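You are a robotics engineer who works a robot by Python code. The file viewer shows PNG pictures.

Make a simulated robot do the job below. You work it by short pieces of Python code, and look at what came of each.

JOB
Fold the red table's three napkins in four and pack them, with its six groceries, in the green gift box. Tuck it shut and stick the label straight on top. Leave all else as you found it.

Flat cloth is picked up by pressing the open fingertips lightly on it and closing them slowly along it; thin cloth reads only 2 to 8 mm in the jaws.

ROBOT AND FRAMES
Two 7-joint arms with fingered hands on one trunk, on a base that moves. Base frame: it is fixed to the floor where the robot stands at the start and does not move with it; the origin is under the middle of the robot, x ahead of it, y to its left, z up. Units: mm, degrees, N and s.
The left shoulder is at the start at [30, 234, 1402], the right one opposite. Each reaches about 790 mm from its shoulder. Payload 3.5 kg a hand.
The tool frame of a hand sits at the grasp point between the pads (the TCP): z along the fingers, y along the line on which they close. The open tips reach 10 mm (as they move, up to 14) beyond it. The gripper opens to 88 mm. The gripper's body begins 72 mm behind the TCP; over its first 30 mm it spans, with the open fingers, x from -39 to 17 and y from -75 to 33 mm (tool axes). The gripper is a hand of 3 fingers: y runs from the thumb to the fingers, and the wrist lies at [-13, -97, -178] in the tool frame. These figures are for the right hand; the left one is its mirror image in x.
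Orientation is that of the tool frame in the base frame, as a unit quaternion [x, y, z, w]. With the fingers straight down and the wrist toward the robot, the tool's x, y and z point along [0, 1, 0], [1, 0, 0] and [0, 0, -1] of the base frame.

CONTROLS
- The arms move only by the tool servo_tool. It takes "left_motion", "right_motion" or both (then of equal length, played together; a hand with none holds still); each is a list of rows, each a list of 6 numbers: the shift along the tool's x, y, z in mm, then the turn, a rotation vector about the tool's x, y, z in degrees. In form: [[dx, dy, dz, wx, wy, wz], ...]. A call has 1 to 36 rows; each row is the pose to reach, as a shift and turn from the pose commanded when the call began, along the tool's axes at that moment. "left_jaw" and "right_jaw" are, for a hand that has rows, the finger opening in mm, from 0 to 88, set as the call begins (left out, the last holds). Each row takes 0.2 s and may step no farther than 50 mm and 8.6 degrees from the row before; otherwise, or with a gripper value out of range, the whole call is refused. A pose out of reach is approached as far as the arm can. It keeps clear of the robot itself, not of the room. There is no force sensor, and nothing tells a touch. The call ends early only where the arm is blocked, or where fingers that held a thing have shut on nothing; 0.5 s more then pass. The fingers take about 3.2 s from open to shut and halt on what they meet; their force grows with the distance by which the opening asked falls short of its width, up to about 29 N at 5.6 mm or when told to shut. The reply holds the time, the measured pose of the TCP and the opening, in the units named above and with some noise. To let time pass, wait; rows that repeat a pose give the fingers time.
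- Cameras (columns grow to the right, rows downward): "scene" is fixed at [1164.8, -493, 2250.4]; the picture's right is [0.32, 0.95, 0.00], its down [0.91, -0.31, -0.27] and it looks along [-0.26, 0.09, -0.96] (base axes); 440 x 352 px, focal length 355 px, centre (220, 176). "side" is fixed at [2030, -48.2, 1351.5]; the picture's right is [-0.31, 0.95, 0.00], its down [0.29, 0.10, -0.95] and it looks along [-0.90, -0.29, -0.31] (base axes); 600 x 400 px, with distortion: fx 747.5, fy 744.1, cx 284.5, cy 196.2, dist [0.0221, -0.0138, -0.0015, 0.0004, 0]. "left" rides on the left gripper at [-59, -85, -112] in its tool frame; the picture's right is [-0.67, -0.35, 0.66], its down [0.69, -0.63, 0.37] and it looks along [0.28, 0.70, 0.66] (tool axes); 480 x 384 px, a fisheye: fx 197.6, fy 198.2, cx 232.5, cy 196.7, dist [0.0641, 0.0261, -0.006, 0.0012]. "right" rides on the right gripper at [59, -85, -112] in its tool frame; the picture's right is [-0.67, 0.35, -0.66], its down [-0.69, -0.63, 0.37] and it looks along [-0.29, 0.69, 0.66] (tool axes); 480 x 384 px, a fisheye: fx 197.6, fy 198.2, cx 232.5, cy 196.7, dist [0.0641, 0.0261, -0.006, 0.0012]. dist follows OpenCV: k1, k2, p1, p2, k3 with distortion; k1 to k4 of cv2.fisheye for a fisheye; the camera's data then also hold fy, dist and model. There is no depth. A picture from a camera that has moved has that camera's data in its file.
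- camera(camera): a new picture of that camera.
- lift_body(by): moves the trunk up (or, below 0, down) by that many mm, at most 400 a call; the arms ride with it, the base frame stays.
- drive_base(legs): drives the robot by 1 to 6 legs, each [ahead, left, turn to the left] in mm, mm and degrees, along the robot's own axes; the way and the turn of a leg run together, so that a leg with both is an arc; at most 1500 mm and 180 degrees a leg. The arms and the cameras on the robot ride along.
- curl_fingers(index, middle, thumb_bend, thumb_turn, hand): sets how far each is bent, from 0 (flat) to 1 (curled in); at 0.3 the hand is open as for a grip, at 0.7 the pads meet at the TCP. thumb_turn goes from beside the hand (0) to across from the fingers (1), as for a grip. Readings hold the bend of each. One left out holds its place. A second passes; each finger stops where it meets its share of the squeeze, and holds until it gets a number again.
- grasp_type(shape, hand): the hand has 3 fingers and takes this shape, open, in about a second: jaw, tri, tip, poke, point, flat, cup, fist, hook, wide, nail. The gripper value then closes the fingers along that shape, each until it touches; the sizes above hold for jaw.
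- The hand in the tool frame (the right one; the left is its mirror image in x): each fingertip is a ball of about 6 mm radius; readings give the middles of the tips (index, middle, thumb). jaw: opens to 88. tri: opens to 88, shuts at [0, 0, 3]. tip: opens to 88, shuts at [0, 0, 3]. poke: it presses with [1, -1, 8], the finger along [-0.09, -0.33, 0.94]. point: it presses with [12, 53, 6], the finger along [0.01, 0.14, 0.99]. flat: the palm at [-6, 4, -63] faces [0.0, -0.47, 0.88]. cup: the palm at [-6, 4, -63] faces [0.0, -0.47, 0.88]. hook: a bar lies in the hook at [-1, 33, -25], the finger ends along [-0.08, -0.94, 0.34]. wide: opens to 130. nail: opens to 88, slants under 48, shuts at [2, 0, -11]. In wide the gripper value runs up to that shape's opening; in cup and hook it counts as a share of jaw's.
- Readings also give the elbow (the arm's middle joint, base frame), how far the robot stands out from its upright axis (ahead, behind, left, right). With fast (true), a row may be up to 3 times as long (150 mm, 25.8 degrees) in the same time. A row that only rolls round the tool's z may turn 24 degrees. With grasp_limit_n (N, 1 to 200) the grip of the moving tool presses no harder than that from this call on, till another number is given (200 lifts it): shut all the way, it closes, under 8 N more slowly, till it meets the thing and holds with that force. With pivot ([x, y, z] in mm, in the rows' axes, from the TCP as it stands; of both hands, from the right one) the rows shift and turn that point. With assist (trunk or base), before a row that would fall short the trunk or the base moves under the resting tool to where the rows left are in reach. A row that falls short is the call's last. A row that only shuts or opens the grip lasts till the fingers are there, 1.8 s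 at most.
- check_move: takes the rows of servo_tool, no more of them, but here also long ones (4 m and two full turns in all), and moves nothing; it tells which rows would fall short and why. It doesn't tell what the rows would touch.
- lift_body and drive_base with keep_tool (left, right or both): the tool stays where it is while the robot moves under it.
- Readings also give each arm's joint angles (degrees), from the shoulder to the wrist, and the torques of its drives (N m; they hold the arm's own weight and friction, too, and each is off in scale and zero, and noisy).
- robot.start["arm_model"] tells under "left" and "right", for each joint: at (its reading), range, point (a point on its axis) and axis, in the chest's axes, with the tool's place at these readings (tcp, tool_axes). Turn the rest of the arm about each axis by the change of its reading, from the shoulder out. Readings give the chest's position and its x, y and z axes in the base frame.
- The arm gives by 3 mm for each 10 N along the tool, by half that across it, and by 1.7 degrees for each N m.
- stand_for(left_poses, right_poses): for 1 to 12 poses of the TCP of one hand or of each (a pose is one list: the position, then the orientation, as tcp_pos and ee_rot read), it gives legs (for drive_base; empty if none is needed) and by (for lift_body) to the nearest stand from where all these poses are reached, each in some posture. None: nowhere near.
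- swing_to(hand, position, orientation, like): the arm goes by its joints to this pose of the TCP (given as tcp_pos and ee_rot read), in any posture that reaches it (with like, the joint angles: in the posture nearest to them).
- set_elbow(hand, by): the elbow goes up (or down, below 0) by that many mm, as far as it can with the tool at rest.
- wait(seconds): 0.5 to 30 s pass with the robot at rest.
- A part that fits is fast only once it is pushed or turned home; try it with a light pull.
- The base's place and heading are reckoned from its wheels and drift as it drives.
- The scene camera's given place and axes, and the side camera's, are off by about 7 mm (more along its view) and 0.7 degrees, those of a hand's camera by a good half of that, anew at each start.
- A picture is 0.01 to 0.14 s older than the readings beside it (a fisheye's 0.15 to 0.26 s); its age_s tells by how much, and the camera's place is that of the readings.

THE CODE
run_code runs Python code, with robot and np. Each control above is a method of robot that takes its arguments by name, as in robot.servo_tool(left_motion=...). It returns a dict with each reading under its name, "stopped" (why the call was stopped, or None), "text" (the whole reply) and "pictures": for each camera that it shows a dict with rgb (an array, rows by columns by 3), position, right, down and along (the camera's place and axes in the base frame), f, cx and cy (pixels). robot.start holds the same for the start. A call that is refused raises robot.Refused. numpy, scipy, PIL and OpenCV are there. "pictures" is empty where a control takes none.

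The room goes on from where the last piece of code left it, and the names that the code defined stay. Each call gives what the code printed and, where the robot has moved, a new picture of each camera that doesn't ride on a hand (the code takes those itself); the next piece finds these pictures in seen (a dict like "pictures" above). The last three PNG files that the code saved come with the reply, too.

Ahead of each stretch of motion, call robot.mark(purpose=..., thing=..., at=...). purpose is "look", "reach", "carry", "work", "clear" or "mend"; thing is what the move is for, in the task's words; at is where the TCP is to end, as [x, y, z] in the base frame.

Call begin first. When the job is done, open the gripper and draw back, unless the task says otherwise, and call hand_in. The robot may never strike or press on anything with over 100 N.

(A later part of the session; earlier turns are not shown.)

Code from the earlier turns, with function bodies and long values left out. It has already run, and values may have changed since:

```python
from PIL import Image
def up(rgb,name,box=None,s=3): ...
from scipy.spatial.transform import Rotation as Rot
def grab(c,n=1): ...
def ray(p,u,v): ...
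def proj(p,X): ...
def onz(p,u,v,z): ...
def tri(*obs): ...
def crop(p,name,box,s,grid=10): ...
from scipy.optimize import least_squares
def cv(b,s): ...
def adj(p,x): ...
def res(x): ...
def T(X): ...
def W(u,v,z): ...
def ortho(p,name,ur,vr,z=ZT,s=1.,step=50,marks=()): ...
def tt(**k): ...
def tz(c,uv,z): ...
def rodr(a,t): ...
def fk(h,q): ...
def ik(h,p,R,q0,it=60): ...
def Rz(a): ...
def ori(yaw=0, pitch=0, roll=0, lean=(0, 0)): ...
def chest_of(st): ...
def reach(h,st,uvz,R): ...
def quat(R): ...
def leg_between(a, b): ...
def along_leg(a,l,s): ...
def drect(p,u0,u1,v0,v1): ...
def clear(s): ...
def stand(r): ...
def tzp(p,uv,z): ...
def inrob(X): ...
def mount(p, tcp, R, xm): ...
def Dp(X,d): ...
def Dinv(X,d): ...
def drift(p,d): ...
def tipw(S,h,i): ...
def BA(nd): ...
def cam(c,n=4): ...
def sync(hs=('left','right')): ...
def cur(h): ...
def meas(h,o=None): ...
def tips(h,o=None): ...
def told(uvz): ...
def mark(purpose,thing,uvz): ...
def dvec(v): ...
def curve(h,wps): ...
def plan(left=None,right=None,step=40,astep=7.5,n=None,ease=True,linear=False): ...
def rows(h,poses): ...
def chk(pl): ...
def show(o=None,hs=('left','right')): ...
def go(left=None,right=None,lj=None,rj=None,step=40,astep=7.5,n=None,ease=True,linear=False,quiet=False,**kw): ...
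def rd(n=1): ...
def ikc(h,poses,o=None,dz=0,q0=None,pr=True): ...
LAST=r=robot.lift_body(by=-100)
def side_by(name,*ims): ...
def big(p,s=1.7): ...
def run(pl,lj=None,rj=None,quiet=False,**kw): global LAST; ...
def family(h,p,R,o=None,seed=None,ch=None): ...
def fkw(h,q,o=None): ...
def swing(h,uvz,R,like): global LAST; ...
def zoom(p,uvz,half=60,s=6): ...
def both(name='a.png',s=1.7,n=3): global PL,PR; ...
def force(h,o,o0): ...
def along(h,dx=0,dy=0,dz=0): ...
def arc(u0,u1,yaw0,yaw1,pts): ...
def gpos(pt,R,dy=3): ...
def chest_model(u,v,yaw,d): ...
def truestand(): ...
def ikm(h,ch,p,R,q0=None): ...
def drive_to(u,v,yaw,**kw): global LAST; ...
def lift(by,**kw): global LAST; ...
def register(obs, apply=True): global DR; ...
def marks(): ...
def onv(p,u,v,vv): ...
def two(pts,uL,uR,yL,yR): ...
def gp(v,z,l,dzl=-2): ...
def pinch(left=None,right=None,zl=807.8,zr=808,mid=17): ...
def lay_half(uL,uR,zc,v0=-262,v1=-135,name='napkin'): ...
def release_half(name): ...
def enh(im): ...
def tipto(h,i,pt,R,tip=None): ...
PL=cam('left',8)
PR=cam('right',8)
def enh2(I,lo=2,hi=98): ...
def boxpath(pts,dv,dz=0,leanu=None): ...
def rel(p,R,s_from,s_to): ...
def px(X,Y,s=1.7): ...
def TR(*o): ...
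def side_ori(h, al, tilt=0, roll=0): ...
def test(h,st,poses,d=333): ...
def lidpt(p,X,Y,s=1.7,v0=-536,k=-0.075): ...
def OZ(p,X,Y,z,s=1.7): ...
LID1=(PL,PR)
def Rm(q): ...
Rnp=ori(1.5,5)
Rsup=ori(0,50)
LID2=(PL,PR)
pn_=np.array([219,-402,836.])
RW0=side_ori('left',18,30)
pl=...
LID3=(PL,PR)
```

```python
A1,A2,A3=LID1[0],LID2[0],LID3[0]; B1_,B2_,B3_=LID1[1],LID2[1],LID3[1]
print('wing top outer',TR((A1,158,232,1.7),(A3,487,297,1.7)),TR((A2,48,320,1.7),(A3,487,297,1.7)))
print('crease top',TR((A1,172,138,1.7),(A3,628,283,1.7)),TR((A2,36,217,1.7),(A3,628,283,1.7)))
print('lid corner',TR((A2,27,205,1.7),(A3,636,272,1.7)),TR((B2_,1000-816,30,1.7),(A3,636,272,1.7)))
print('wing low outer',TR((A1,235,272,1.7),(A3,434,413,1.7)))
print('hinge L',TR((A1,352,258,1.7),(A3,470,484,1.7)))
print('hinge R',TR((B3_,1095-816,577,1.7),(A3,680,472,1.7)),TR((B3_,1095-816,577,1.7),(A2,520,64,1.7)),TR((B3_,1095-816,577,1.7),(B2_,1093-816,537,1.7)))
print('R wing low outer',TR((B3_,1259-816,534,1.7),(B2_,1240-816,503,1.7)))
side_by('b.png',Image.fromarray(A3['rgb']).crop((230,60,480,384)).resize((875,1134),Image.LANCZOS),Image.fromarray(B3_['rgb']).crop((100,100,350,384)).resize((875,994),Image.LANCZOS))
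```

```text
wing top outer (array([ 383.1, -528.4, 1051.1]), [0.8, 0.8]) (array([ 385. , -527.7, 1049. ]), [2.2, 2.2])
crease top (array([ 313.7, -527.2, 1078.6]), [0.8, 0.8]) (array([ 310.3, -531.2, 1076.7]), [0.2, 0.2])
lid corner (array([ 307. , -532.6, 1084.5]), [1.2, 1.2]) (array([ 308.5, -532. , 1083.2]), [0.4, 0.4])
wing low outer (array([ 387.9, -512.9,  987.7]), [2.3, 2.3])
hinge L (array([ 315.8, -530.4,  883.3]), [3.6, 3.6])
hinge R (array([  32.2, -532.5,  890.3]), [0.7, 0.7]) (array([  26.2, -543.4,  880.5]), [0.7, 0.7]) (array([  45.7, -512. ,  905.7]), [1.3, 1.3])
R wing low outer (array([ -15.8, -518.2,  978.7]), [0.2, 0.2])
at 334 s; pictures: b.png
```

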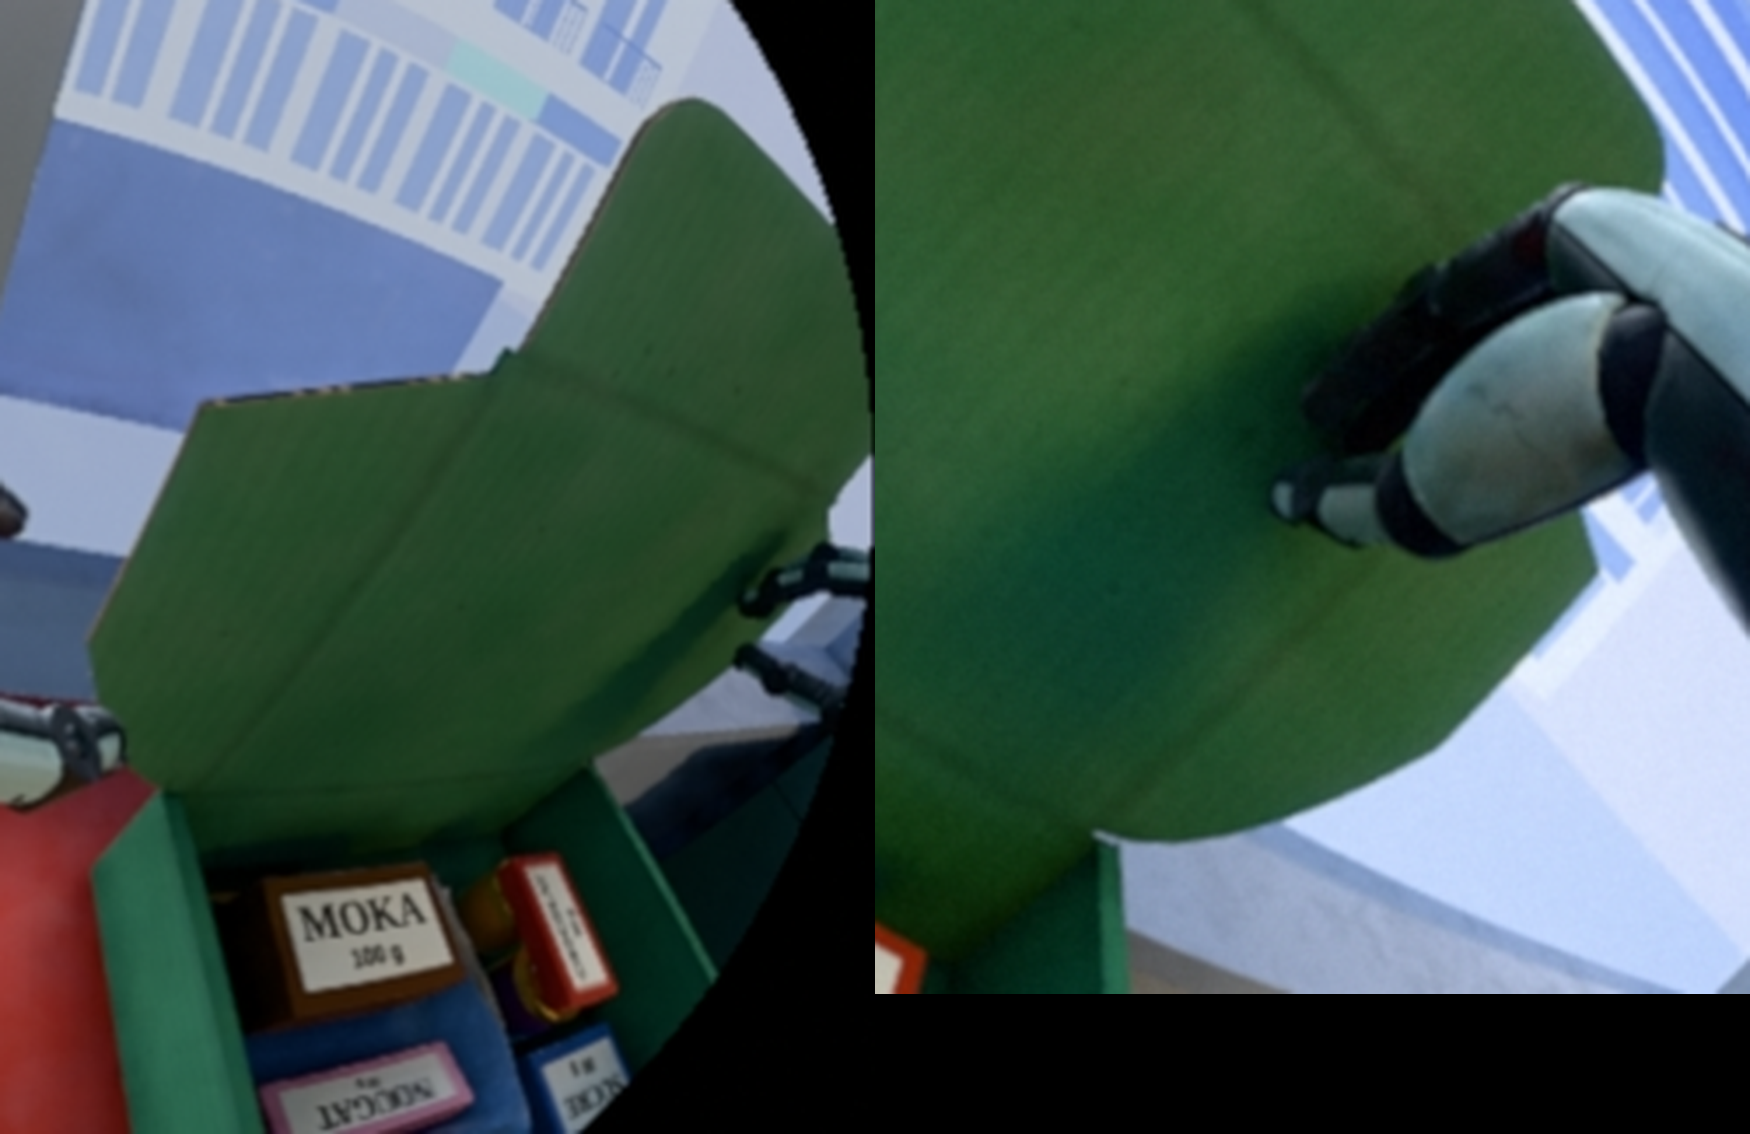

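```python
def wingpose(h,C,th,z=1005,d=56,off=8.5,al=None,tilt=30,yaw0=1.6):
    s=1 if h=='left' else -1
    t=np.radians(th+s*yaw0); F=np.array([C[0]+s*(d*np.cos(t)+off*np.sin(t)),C[1]+d*np.sin(t)-off*np.cos(t),z])
    R=side_ori(h,18+0.48*th if al is None else al,tilt)
    ft=np.mean(LAST[h+'_fingertips'][:2],0)
    return F-dvec(R@ft),R
CL=(307,-532)
p0=wingpose('left',CL,0,d=100,off=14); p1=wingpose('left',CL,0,off=13); print(p0[0],p1[0])
go(left=[p0,p1],right=[((75,-518,1022),Rsup),((75,-520.5,1022),Rsup)],step=20)
o0=LAST
mark('work','fold the left wing in',wingpose('left',CL,118)[0])
pl=plan(left=[wingpose('left',CL,t) for t in (5,15,30,45,55)],step=14); chk(pl); run(pl)
print('F left',force('left',LAST,o0),'F right',force('right',LAST,o0))
both('a.png',1.7,2)
```

```text
[ 399.78584482 -515.69406939 1008.64006351] [ 355.77507812 -515.92301138 1008.64006351]
t 335.9 rows 5 trunk [-122.0, 332.0]
left tcp [ 356.1 -515.7 1008.9] err [0.4 0.2 0.3] rot err 0.1 w 46.0 tipz [1006.1  992.5 1001.8] elbow [ 633. -129. 1058.] q [ 92.  68. -62.  83.  88. -35.  95.]
right tcp [  74.4 -520.6 1021.9] err [-0.6 -0.1 -0.1] rot err 0.2 w 8.4 tipz [1022.3 1022.5 1005. ] elbow [-162. -145. 1008.] q [ 89.  48. -54.  92.  23. -70.  94.]
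CHECK {'left': 6} every row is in reach
left fingertips at the last pose, as now bent (base frame): [[619.0, -481.0, 1012.0], [626.0, -478.0, 999.0], [598.0, -425.0, 1008.0]]
t 337.6 rows 6 trunk [-122.0, 332.0]
left tcp [ 327.8 -468.4 1009.8] err [1.8 0.3 1.2] rot err 0.3 w 45.6 tipz [1006.9  993.3 1002.8] elbow [ 621. -138. 1059.] q [ 94.  65. -62. 107.  56. -78. 165.]
F left [3.7 4.5 0.5] F right [-0.8  1.8 -0.2]
at 338 s; pictures: scene, side, a.png
```

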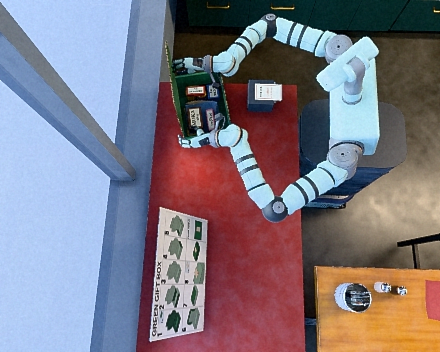

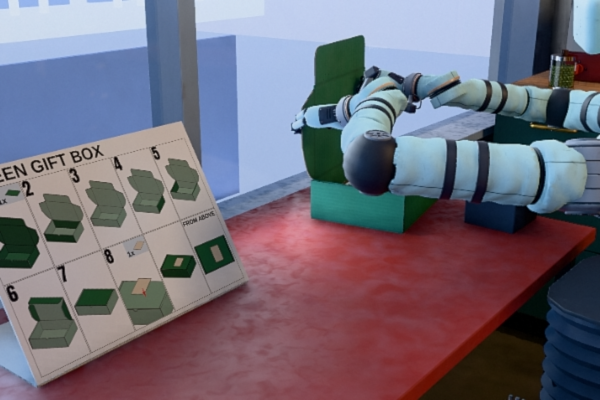

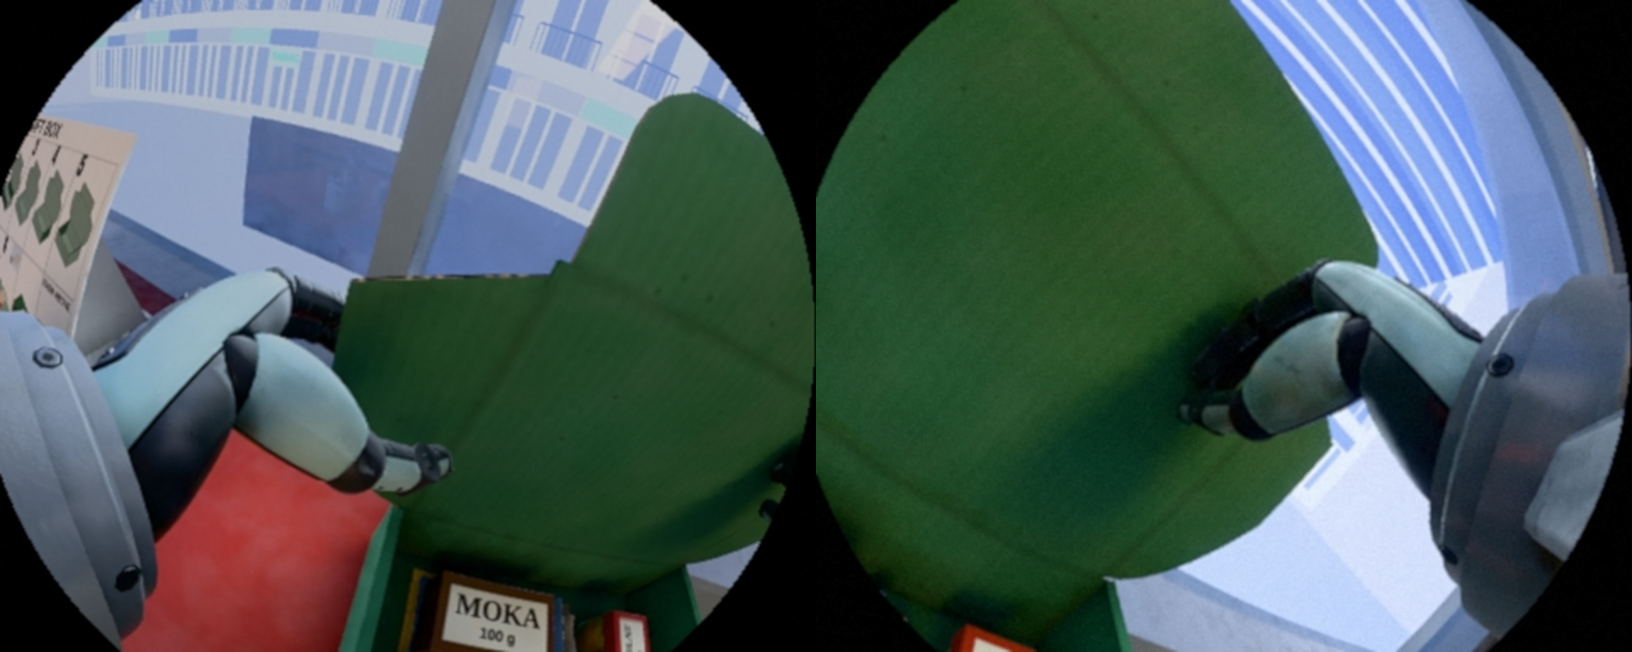

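```python
PS=cam('side',6); PC=cam('scene',6); both('a.png',1.7,4)
side_by('b.png',zoom(PS,(170,-440,960),105,4.5),ortho(PC,None,(-80,420),(-620,-250),z=886,s=1.9))
```

```text
at 338 s; pictures: a.png, b.png
```

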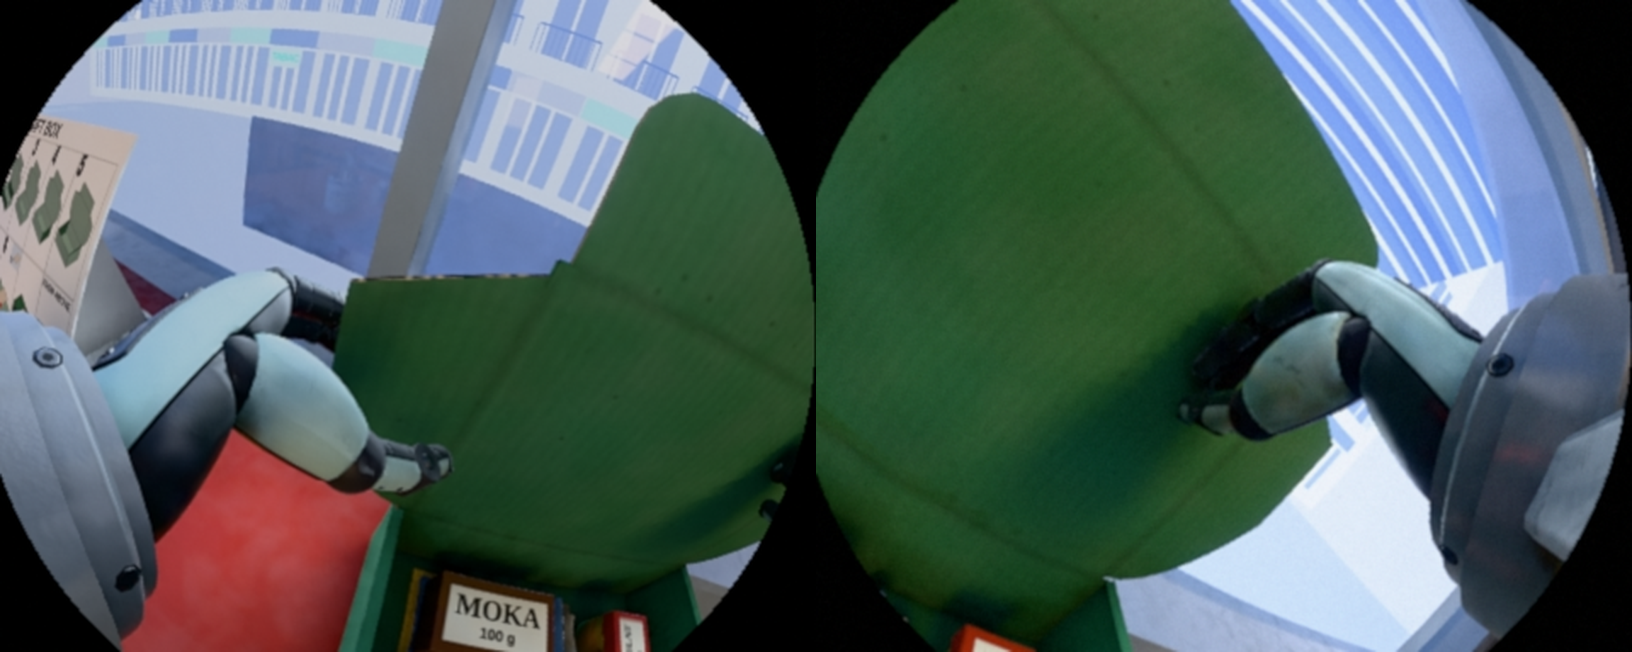

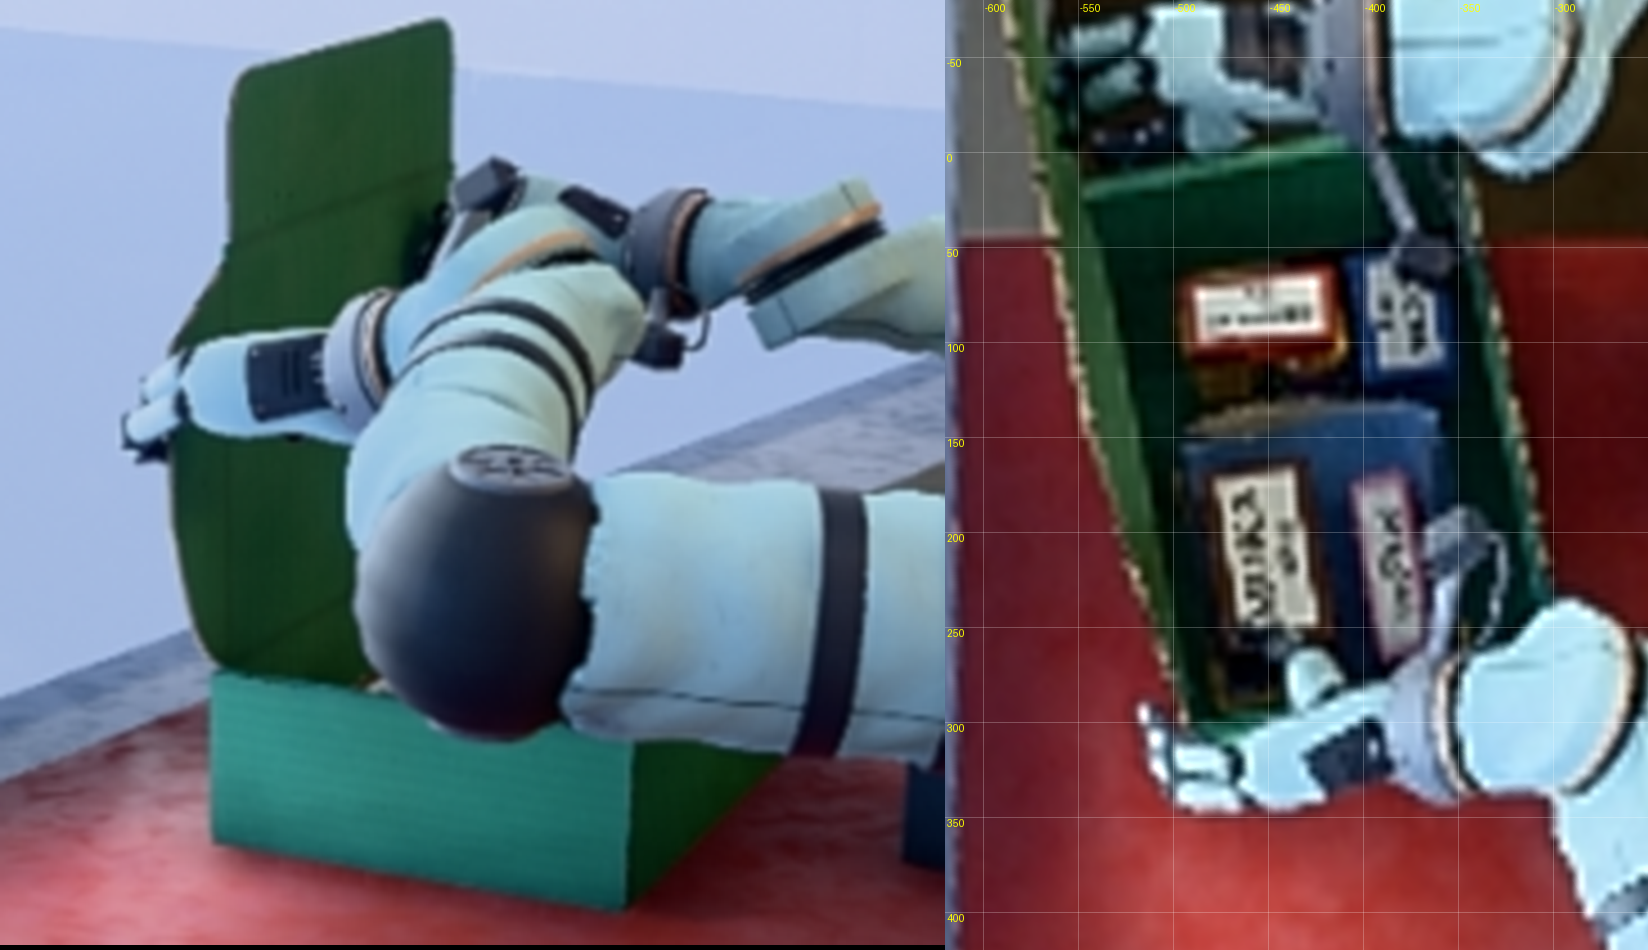

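```python
DIM=dict(Wo=148.,D=202.,H=83.,Wl=138.,Ll=198.,Ww=76.,s1=166.,s0=88.,Lf=77.,Wi=139.,B=3.)
def bpt(n,P,D=None):
    D=D or DIM; u0,v0,yw,ph,tl,tr,tf=P
    ph=np.radians(ph); e=np.array([0,np.cos(ph),np.sin(ph)]); nin=np.array([0,np.sin(ph),-np.cos(ph)]); X=np.array([1.,0,0])
    if isinstance(n,str):
        s=1 if n[0]=='L' else -1; k=n[1:]; t=np.radians(tl if s>0 else tr); w=s*X*np.cos(t)+nin*np.sin(t); f=e*np.cos(np.radians(tf))+nin*np.sin(np.radians(tf))
        q={'bb':[s*D['Wo'],-D['B'],-D['H']],'bt':[s*D['Wo'],-D['B'],0],'fb':[s*D['Wo'],D['D'],-D['H']],'ft':[s*D['Wo'],D['D'],0],'hi':[s*D['Wi'],0,0],'fi':[s*D['Wi'],D['D']-3,0],
           'lc':s*X*D['Wl']+e*D['Ll'],'ct':s*X*D['Wl']+e*(D['Ll']-6),'w1':s*X*D['Wl']+e*D['s1']+w*D['Ww'],'w0':s*X*D['Wl']+e*D['s0']+w*D['Ww'],'fl':s*X*(D['Wl']-22)+e*D['Ll']+f*D['Lf']}[k]
    else: q=n
    c,s_=np.cos(np.radians(yw)),np.sin(np.radians(yw)); q=np.array(q,float)
    return np.array([u0+c*q[0]-s_*q[1],v0+s_*q[0]+c*q[1],802+D['H']+q[2]])
def zpx(p,uvz,half,s,X,Y):
    c=proj(p,W(*uvz)); return (p,int(c[0]-half)+X/s,int(c[1]-half)+Y/s,1.0)
def resid(obs,P,D=None):
    r=[]
    for n,(p,X,Y,s) in obs: r+=list(proj(p,W(*bpt(n,P,D)))-np.array([X/s-.5,Y/s-.5]))
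    return np.array(r)
Lp=lambda p,X,Y:(p,X,Y,1.7); Rq=lambda p,X,Y:(p,X-816,Y,1.7)
obs0=[('Lw1',Lp(A1,158,232)),('Lct',Lp(A1,172,138)),('Lft',Lp(A1,556,220)),('Lfb',Lp(A1,587,289)),('Lbb',Lp(A1,402,301)),('Lbt',Lp(A1,350,264)),('Rft',Lp(A1,556,20)),('Lw1',Rq(B1_,1428,58)),('Lct',Rq(B1_,1490,60)),('Lfi',Rq(B1_,1122,32)),('Lhi',Rq(B1_,1299,186)),('Rhi',Rq(B1_,1305,540))]
obs3=[('Lw1',Lp(A3,487,297)),('Lw0',Lp(A3,434,413)),('Lct',Lp(A3,628,283)),('Llc',Lp(A3,636,272)),('Lbt',Lp(A3,468,485)),('Lbb',Lp(A3,437,521)),('Rhi',Lp(A3,680,472)),('Rhi',Rq(B3_,1096,577)),('Rw0',Rq(B3_,1259,534)),('Rw1',Rq(B3_,1337,448)),
      ('Llc',Lp(A2,27,205)),('Lct',Lp(A2,36,217)),('Lw1',Lp(A2,48,320)),('Rhi',Lp(A2,520,64)),('Lfi',Lp(A2,287,634)),('Llc',Rq(B2_,1000,30)),('Rhi',Rq(B2_,1093,537)),('Rw0',Rq(B2_,1240,503))]
Z=lambda X,Y:zpx(PS,(170,-440,960),105,4.5,X,Y)
obs4=[('Lbb',Z(214,840)),('Lbt',Z(212,676)),('Lfb',Z(626,909)),('Llc',Z(224,245)),('Rlc',Z(455,165)),('Lw1',Lp(PL,349,281)),('Lct',Lp(PL,551,275)),('Llc',Lp(PL,557,261)),('Rhi',Lp(PL,686,563)),('Lbt',Lp(PL,391,503)),('Rhi',Rq(PR,1103,578)),('Rw0',Rq(PR,1259,525)),('Rw1',Rq(PR,1330,448))]
keys=['Wo','D','H','Wl','Ll','Ww','s1','s0','Wi']; d0=np.array([DIM[k] for k in keys])
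def fr(x):
    D=dict(DIM); D.update(zip(keys,x[:9]))
    return np.r_[resid(obs0,[*x[9:13],0,0,0],D),resid(obs3,[*x[13:17],0,0,0],D),resid(obs4,[*x[17:22],0,0],D),(x[:9]-d0)/6,(x[9:13]-x[13:17])/np.array([2,2,.5,.5])]
x0=np.r_[d0,170,-535,1.6,90,170,-535,1.6,90,160,-520,11,90,5]
sol=least_squares(fr,x0,loss='soft_l1'); x=sol.x
print(dict(zip(keys,np.round(x[:9],1))),np.round(x[9:],1)); print(np.round(sol.fun,1))
```

```text
{'Wo': np.float64(149.6), 'D': np.float64(202.4), 'H': np.float64(83.0), 'Wl': np.float64(137.0), 'Ll': np.float64(198.4), 'Ww': np.float64(74.2), 's1': np.float64(165.4), 's0': np.float64(87.3), 'Wi': np.float64(142.1)} [ 171.6 -533.5    2.4   91.   172.3 -531.9    2.1   91.4  159.5 -519.8
   11.4   91.     7. ]
[ 0.8  0.6  2.5 -0.5  0.5  0.9  0.7 -1.6 -0.2  0.  -0.8  0.8 -0.  -0.2
  0.1  0.8  0.3  0.4  0.3 -0.  -0.7 -0.  -0.3 -0.4  0.2  0.8 -0.3  0.1
  0.6 -0.4 -0.7  0.2  0.4 -0.4 -1.2  1.1 -2.6 -0.1 -1.7 -0.1 -0.  -0.8
 -0.5 -0.1  0.7  3.3 -0.3 -1.2 -1.6 -2.8 -0.8 -1.4 -0.  -0.9 -0.2 -0.8
  1.3  3.   1.5  1.4 -0.2 -0.3  0.6 -0.8  0.6  0.2  1.2  0.2 -0.2 -0.9
 -0.4 -0.2 -0.4 -0.2  0.2  0.  -2.9  0.3  1.7 -1.3  1.8  0.5 -0.4 -0.
  0.4 -1.1  0.3  0.1 -0.  -0.2  0.1 -0.3 -0.1 -0.1  0.5 -0.4 -0.8  0.5
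 -0.9]
at 338 s; pictures: none, as the robot has not moved
```

```python
DIM.update(zip(keys,x[:9])); DIM['Wi']=141.
BP=[159.5,-519.8,11.4,91,2,0,0]
def wpose(h,P,th,al,d=54,off=0,s=120,tilt=30,ref=(0,0,3)):
    # tool pose with its point ref on the wing (d from the crease, off behind the sheet's middle), al in the box's frame
    sg=1 if h=='left' else -1; t=np.radians(th); ph=np.radians(P[3])
    e=np.array([0,np.cos(ph),np.sin(ph)]); nin=np.array([0,np.sin(ph),-np.cos(ph)]); X=np.array([sg,0,0.])
    q=X*DIM['Wl']+e*s+(X*np.cos(t)+nin*np.sin(t))*d+(X*np.sin(t)-nin*np.cos(t))*(off+1.5)
    R=Rz(P[2])@side_ori(h,al,tilt)
    return bpt(q,P)-dvec(R@np.array(ref,float)),R
mark('reach','right wing of the gift box lid',wpose('right',BP,0,30)[0])
eL=wpose('left',BP,3,22); 
wr=[((62,-495,1022),Rz(-4)@ori(0,46,8)),((-15,-495,1018),side_ori('right',40,42)),wpose('right',BP,0,32,d=112,off=-22),wpose('right',BP,0,32,d=102,off=2)]
print([np.round(w[0]) for w in wr],np.round(eL[0]))
pL=cur('left')
pl=plan(left=[(pL[0]*(1-t)+eL[0]*t,Rz(11.4)@side_ori('left',33-11*t,30)) for t in (.25,.5,.75,1)],right=wr,step=28); chk(pl)
a=ikc('right',pl['right'])
print(np.round([[np.degrees((Rot.from_matrix(a_[1]).inv()*Rot.from_matrix(b_[1])).magnitude())] for a_,b_ in zip([cur('right')]+wr[:-1],wr)]))
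```

```text
[array([  62, -495, 1022]), array([ -15, -495, 1018]), array([ -91., -550., 1007.]), array([ -76., -572., 1006.])] [ 349. -481. 1006.]
CHECK {'left': 15, 'right': 15} every row is in reach
left fingertips at the last pose, as now bent (base frame): [[630.0, -501.0, 1010.0], [638.0, -500.0, 997.0], [621.0, -443.0, 1006.0]]
right fingertips at the last pose, as now bent (base frame): [[196.0, -418.0, 1009.0], [190.0, -414.0, 997.0], [209.0, -400.0, 1005.0]]
right maxerr [0. 0. 0. 0. 0. 0. 0. 0. 0. 0. 0. 0. 0. 0. 0.] q [ 87.  46. -22.  40. 102. -60.  49.] elbow [-161. -148. 1012.]
[[ 7.]
 [60.]
 [23.]
 [ 0.]]
at 338 s; pictures: scene, side
```

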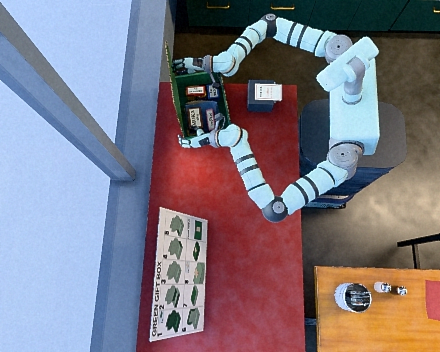

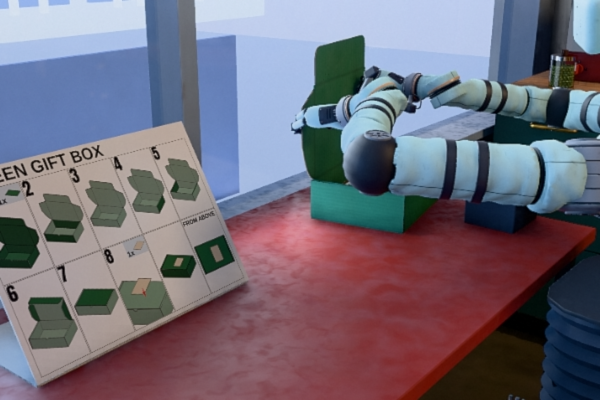

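```python
run(pl,lj=34,rj=34)
both('a.png',1.7,3)
def overlay(p,P,s=1.7,col='red'):
    from PIL import ImageDraw
    I=big(p,s).convert('RGB'); d=ImageDraw.Draw(I)
    E=[('Lbb','Lbt'),('Lbt','Lft'),('Lft','Lfb'),('Lfb','Lbb'),('Rbb','Rbt'),('Rbt','Rft'),('Rft','Rfb'),('Rfb','Rbb'),('Lft','Rft'),('Lfb','Rfb'),('Lhi','Rhi'),('Lhi','Lfi'),('Rhi','Rfi'),('Lhi','Llc'),('Rhi','Rlc'),('Llc','Rlc'),('Lct','Lw1'),('Lw1','Lw0'),('Rct','Rw1'),('Rw1','Rw0'),('Lfl','Rfl')]
    for a,b in E:
        A,B=bpt(a,P),bpt(b,P); pts=np.array([(proj(p,W(*(A+(B-A)*t)))+.5)*s for t in np.linspace(0,1,14)])
        for q in pts: d.ellipse([q[0]-1,q[1]-1,q[0]+1,q[1]+1],fill=col)
    return I
side_by('a.png',overlay(PL,BP),overlay(PR,BP))
```

```text
t 341.8 rows 15 trunk [-122.0, 332.0]
left tcp [ 348.8 -480.9 1007.3] err [-0.2  0.4  0.8] rot err 0.0 w 32.3 tipz [1004.8  992.2  999.9] elbow [ 645. -118. 1059.] q [ 91.  70. -61. 102.  58. -56. 143.]
right tcp [ -76.7 -571.9 1006.2] err [-0.6 -0.3 -0.2] rot err 0.2 w 31.9 tipz [1003.1  990.8  999.2] elbow [-163. -145. 1011.] q [ 87.  46. -20.  40. 100. -61.  50.]
at 342 s; pictures: scene, side, a.png
```

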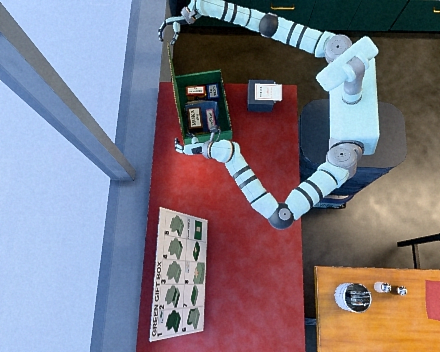

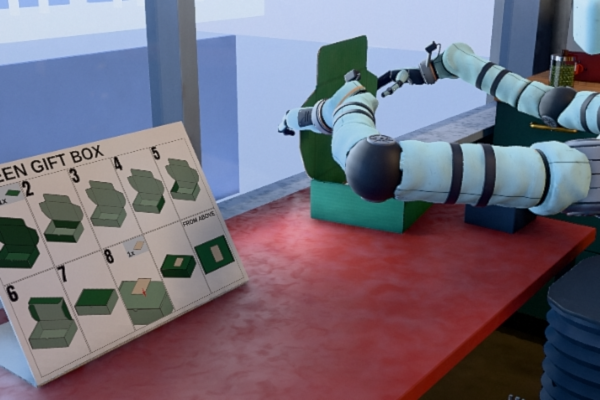

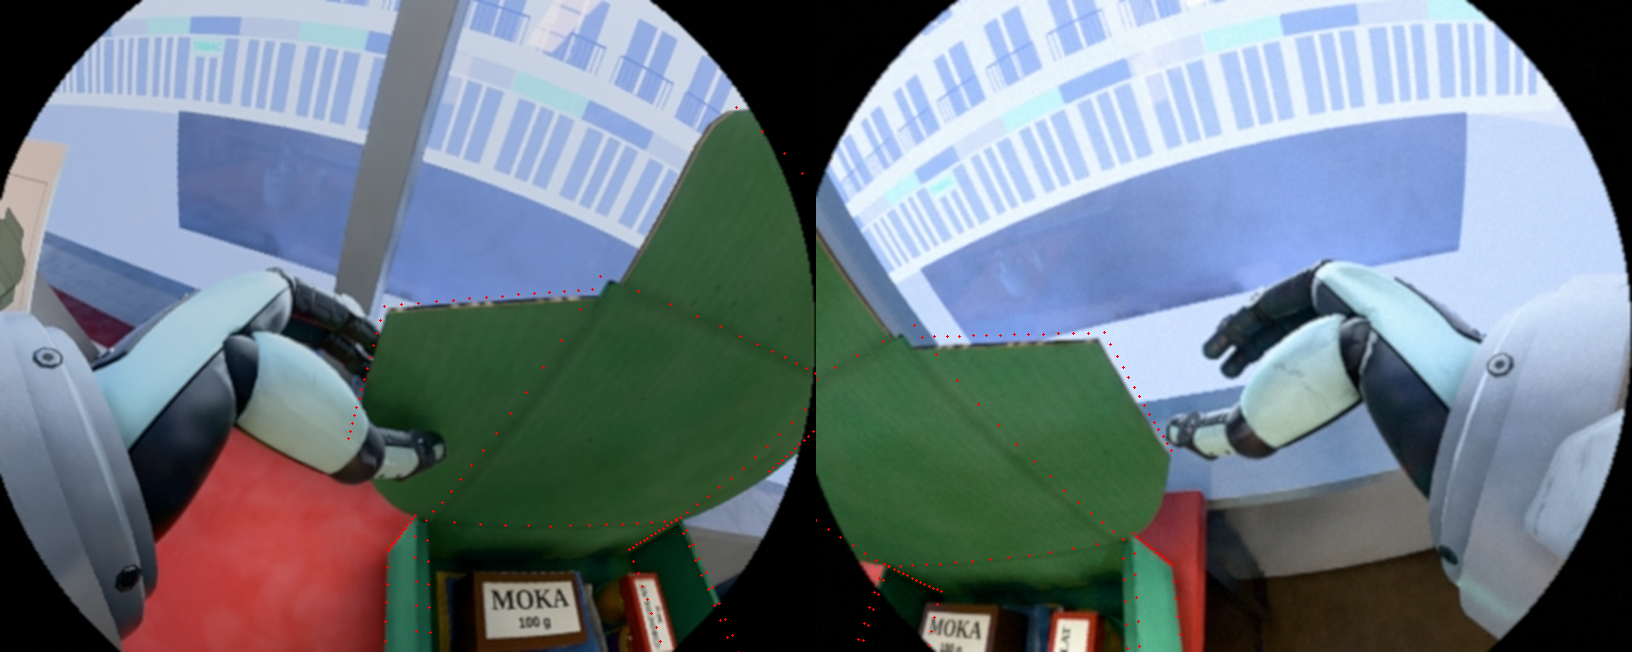

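```python
def fitbox(obs,P,free=(0,1,2,3,4,5),sig=(15,15,4,15,40,40,40),pr=True):
    P=np.array(P,float); free=list(free)
    def f_(x):
        Q=P.copy(); Q[free]=x; return np.r_[resid(obs,Q),(x-P[free])/np.array(sig)[free]]
    s=least_squares(f_,P[free],loss='soft_l1'); Q=P.copy(); Q[free]=s.x
    if pr: print('fit',np.round(Q,1),'res',np.round(s.fun[:2*len(obs)],1))
    return list(Q)
BP=fitbox([('Lw1',Lp(PL,388,311)),('Lct',Lp(PL,601,295)),('Llc',Lp(PL,609,283)),('Lbt',Lp(PL,416,517)),('Rhi',Lp(PL,680,520)),('Rw1',Rq(PR,1099,340)),('Rw0',Rq(PR,1170,455)),('Rct',Rq(PR,913,347)),('Rlc',Rq(PR,903,335)),('Rbt',Rq(PR,1138,537)),('Rbb',Rq(PR,1174,566)),('Lhi',Rq(PR,884,566))],BP)
print(wpose('left',BP,BP[4],22)[0],wpose('right',BP,BP[5],30)[0],cur('left')[0])
```

```text
fit [ 158.8 -518.5   11.    89.5    1.    -1.7    0. ] res [-1.7 -0.1 -0.6  1.4 -0.4  0.4 -0.2 -0.7 -1.1  1.2  2.9 -0.   1.5 -0.
  0.7  0.4  1.1  0.5 -2.  -0.3 -0.5  0.8  2.6  0.5]
[ 348.38943657 -480.23692088 1006.45201111] [ -30.66240963 -555.91594266 1006.47598399] [ 349.01737234 -481.37546657 1006.45673649]
at 342 s; pictures: none, as the robot has not moved
```

```python
eL=wpose('left',BP,1,22); eR=wpose('right',BP,0,28)
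go(left=[eL],right=[eR],step=18,lj=26,rj=26)
go(left=[eL],right=[eR],n=1,lj=0,rj=0,grasp_limit_n=16)
print(LAST['left_fingertips'],LAST['right_fingertips'])
BP1=[176,-513,1.0,89.5,0,0,0]
mark('mend','gift box',wpose('right',BP1,0,22)[0])
ts=(.25,.5,.75,1); Ps=[list(np.array(BP)*(1-t)+np.array(BP1)*t) for t in ts]
pl=plan(left=[wpose('left',P,1+3*t,22) for P,t in zip(Ps,ts)],right=[wpose('right',P,4*t,28-6*t) for P,t in zip(Ps,ts)],step=10); chk(pl); run(pl)
both('a.png',1.7,3); side_by('a.png',overlay(PL,BP1),overlay(PR,BP1))
```

```text
t 343.0 rows 4 trunk [-122.0, 332.0]
left tcp [ 348.3 -479.7 1007.2] err [-0.1  0.5  0.7] rot err 0.1 w 27.4 tipz [1004.   992.6 1000.5] elbow [ 645. -117. 1060.] q [ 90.  70. -61. 102.  58. -55. 143.]
right tcp [ -31.6 -553.7 1006.7] err [-0.5  0.7  0.2] rot err 0.2 w 27.0 tipz [1003.4  991.  1000.3] elbow [-170. -138.  993.] q [ 83.  46. -22.  53.  98. -61.  59.]
t 345.0 rows 1 trunk [-122.0, 332.0]
left tcp [ 347.5 -479.7 1007.6] err [-0.9  0.5  1.1] rot err 0.2 w 0.4 tipz [1002.5  993.4 1000.1] elbow [ 645. -118. 1060.] q [ 91.  70. -61. 102.  58. -55. 143.]
right tcp [ -30.2 -553.4 1006.5] err [0.9 1.  0. ] rot err 0.3 w 3.8 tipz [1004.3  991.4 1000. ] elbow [-170. -139.  993.] q [ 83.  46. -22.  53.  98. -61.  59.]
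[[-2.7, 3.0, 2.8], [7.9, 5.9, 2.8], [0.7, -6.7, 1.7]] [[5.4, 4.5, 1.8], [-8.7, 7.5, 3.2], [0.4, -5.2, 1.6]]
CHECK {'left': 6, 'right': 6} every row is in reach
left fingertips at the last pose, as now bent (base frame): [[636.0, -505.0, 1007.0], [641.0, -508.0, 999.0], [638.0, -495.0, 1005.0]]
right fingertips at the last pose, as now bent (base frame): [[275.0, -378.0, 1010.0], [268.0, -377.0, 997.0], [279.0, -368.0, 1006.0]]
t 347.1 rows 6 trunk [-122.0, 332.0]
left tcp [ 367.6 -504.4 1007.3] err [-1.7  1.   0.9] rot err 0.2 w 0.0 tipz [1002.2  993.4  999.8] elbow [ 646. -115. 1068.] q [ 93.  72. -65.  90.  76. -36. 111.]
right tcp [ -18.1 -511.4 1005.8] err [-0.7  0.6 -0.6] rot err 0.3 w 3.0 tipz [1004.5  991.9  998.6] elbow [-215. -106.  979.] q [ 76.  55. -27.  76.  88. -57.  81.]
at 347 s; pictures: scene, side, a.png
```

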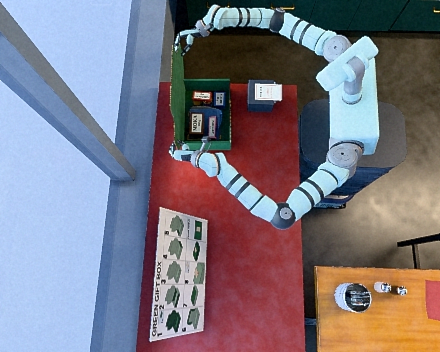

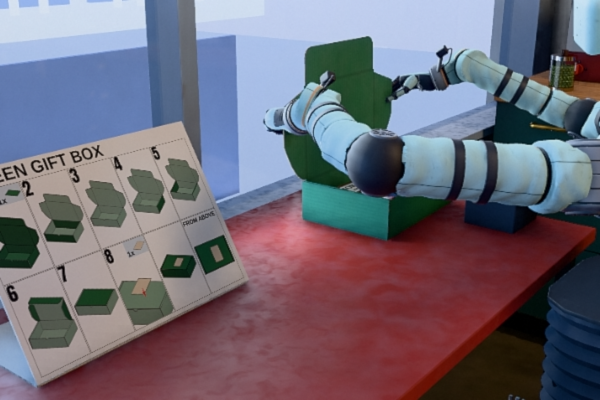

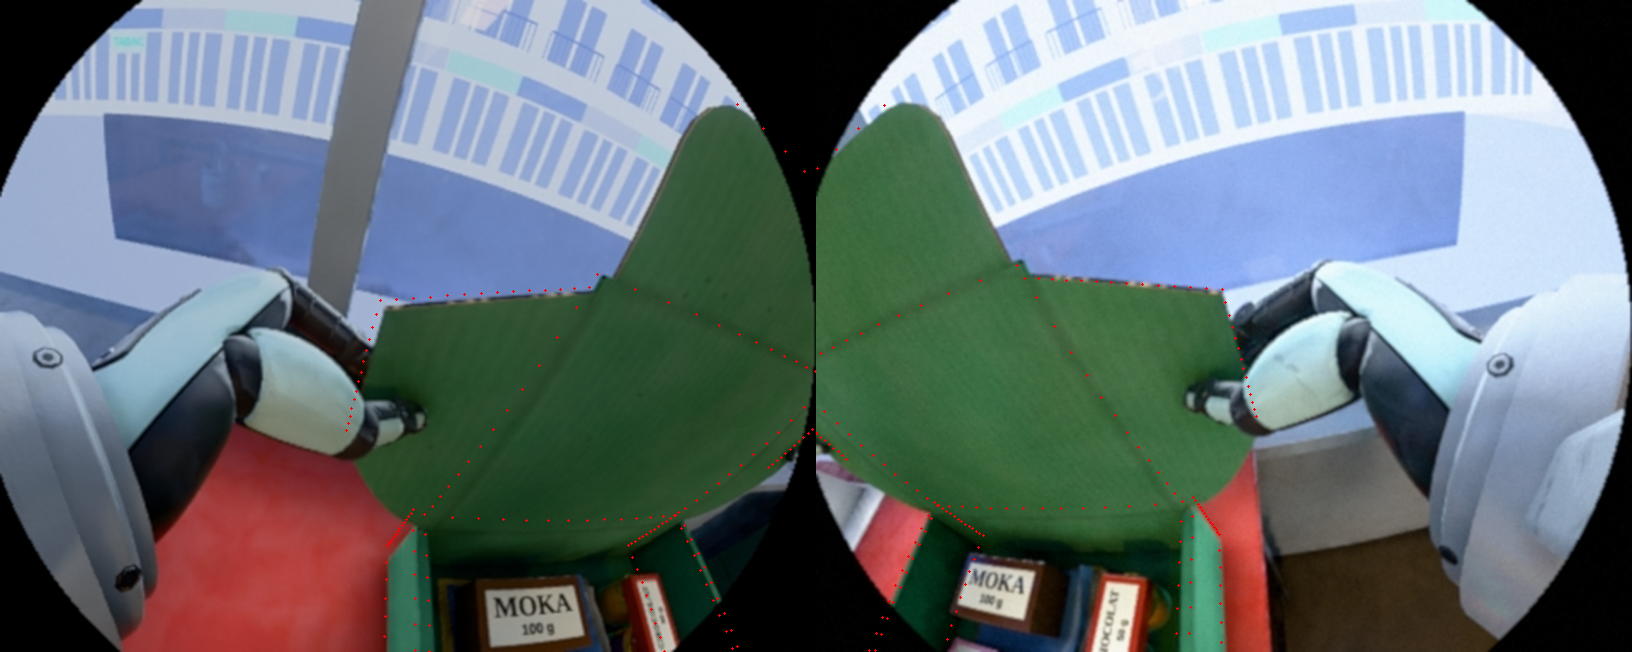

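```python
BP=fitbox([('Lw1',Lp(PL,386,308)),('Lct',Lp(PL,596,290)),('Llc',Lp(PL,603,277)),('Lbt',Lp(PL,415,523)),('Rhi',Lp(PL,683,522)),('Rw1',Rq(PR,1222,293)),('Rct',Rq(PR,1029,275)),('Rlc',Rq(PR,1022,261)),('Rbt',Rq(PR,1195,502)),('Lhi',Rq(PR,930,513))],BP1)
def inbox(p,P):
    c,s_=np.cos(np.radians(P[2])),np.sin(np.radians(P[2])); d=np.array(p)-[P[0],P[1],802+DIM['H']]
    return np.array([c*d[0]+s_*d[1],-s_*d[0]+c*d[1],d[2]])
print(inbox(tips('left').mean(0),BP),inbox(tips('right').mean(0),BP))
o0=LAST
BPf=[175.5,-511.5,1.0,90,0,0,0]
mark('work','fold both wings of the lid in',wpose('right',BPf,115,36)[0])
th=(12,22,35,48,60,68)
pl=plan(left=[wpose('left',BPf,t,22+t*0.2) for t in th],right=[wpose('right',BPf,t,22+t*0.2) for t in th],step=9); chk(pl); run(pl)
print('F left',force('left',LAST,o0),'F right',force('right',LAST,o0))
both('a.png',1.7,3); BPf[4]=BPf[5]=68; side_by('a.png',overlay(PL,BPf),overlay(PR,BPf))
```

```text
fit [ 1.744e+02 -5.052e+02  1.900e+00  9.180e+01 -1.000e-01  4.100e+00
  0.000e+00] res [-1.6 -0.  -0.9  1.1 -0.5  0.6  0.4 -0.1 -2.8 -1.1  2.2  0.   0.4  0.1
  0.5  0.7 -0.1  1.   2.7  0.4]
[192.30845325  -6.36105327 119.51965698] [-191.4124183    -2.12069446  119.39352325]
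CHECK {'left': 9, 'right': 9} every row is in reach
left fingertips at the last pose, as now bent (base frame): [[622.0, -449.0, 1007.0], [627.0, -449.0, 999.0], [621.0, -439.0, 1005.0]]
right fingertips at the last pose, as now bent (base frame): [[321.0, -344.0, 1011.0], [315.0, -339.0, 998.0], [327.0, -336.0, 1006.0]]
t 349.4 rows 9 trunk [-122.0, 332.0]
left tcp [ 339.3 -457.5 1007.3] err [4.  0.2 0.8] rot err 0.9 w 0.8 tipz [1002.7  991.  1002. ] elbow [ 646. -116. 1065.] q [ 92.  71. -62. 109.  56. -65. 156.]
right tcp [   9.4 -464.1 1006.4] err [-4.5 -0.8 -0.1] rot err 1.1 w 2.3 tipz [1008.5  992.8 1004.4] elbow [-233.  -87.  970.] q [ 71.  58. -28. 101.  62. -69. 125.]
F left [16.1  5.9 -0.4] F right [-12.1   2.6  -0.9]
at 350 s; pictures: scene, side, a.png
```

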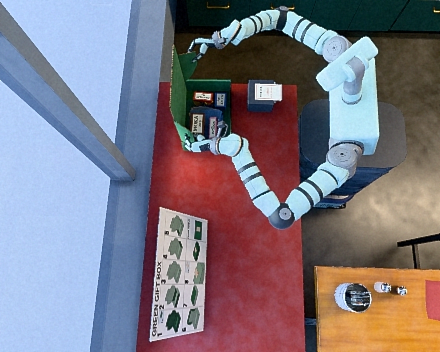

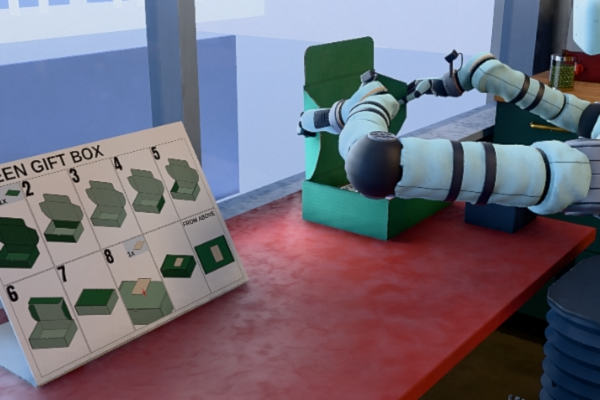

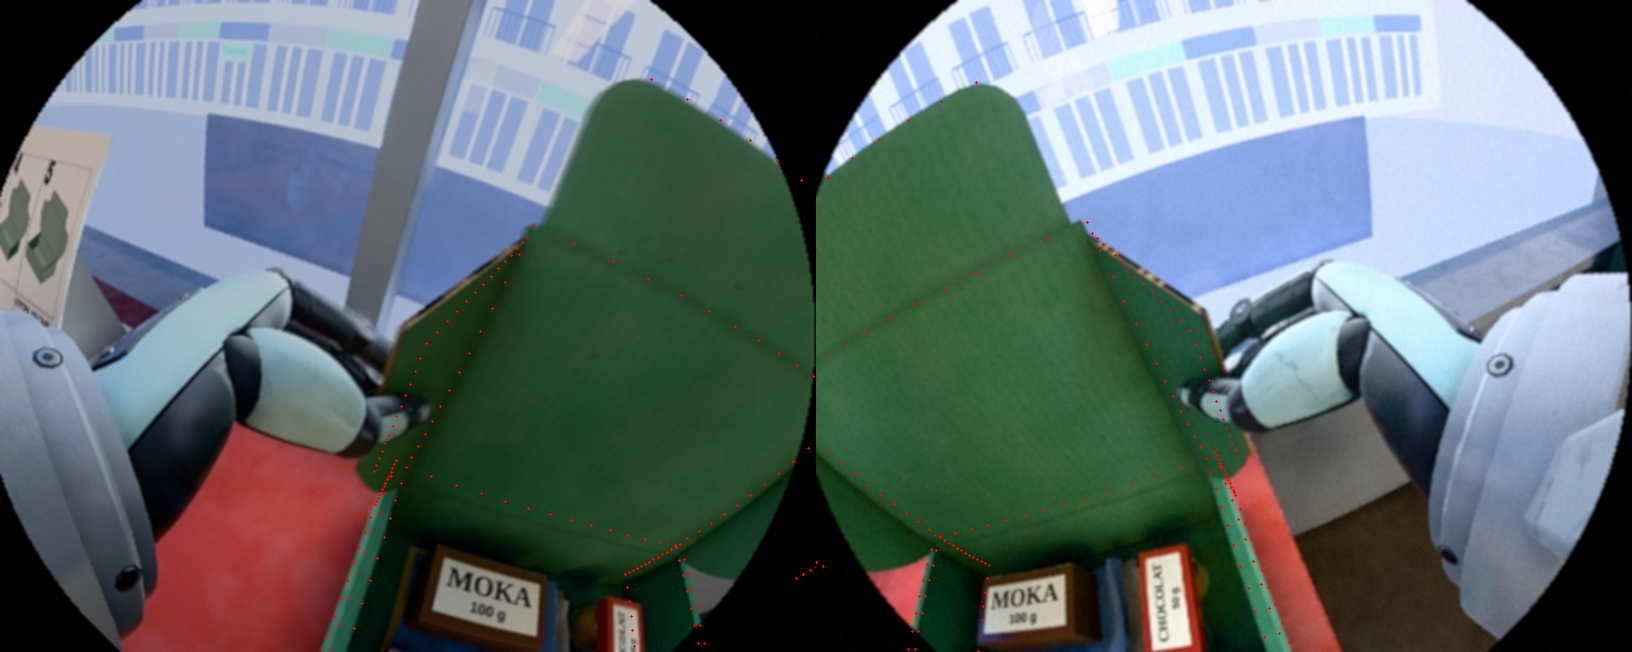

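```python
BP=fitbox([('Lw1',Lp(PL,402,326)),('Llc',Lp(PL,530,226)),('Lbt',Lp(PL,384,490)),('Rhi',Lp(PL,682,558)),('Rw1',Rq(PR,1203,311)),('Rlc',Rq(PR,1083,222)),('Rbt',Rq(PR,1226,479)),('Lhi',Rq(PR,932,549))],BPf)
print(inbox(tips('left').mean(0),BP),inbox(tips('right').mean(0),BP),LAST['left_fingertips'],LAST['right_fingertips'])
both('a.png',1.7,5); PS=cam('side',5)
def cr(p,b,s,g=0.7): 
    a=(np.clip(p['rgb']/255.,0,1)**g*255).astype(np.uint8); return Image.fromarray(a).crop(b).resize((int((b[2]-b[0])*s),int((b[3]-b[1])*s)),Image.LANCZOS)
side_by('a.png',cr(PL,(170,150,330,340),4.5),cr(PR,(150,150,310,340),4.5))
zoom(PS,(250,-470,940),70,6).save('b.png')
```

```text
fit [ 176.8 -486.1    1.6   96.5   61.7   61.9    0. ] res [ 0.1 -0.1 -0.5  1.7  0.8 -1.2 -0.8  6.3  0.   0.   1.   2.8 -2.9 -1.9
  0.5  7.6]
[162.49056081  21.01235405 119.59829627] [-164.64699805   24.30050876  122.94456437] [[-4.2, 7.1, 4.6], [10.0, 5.2, 3.3], [-2.2, -6.5, 2.4]] [[11.6, 6.5, 3.8], [-8.8, 2.8, 0.0], [5.6, -7.3, 1.7]]
at 350 s; pictures: a.png, b.png
```

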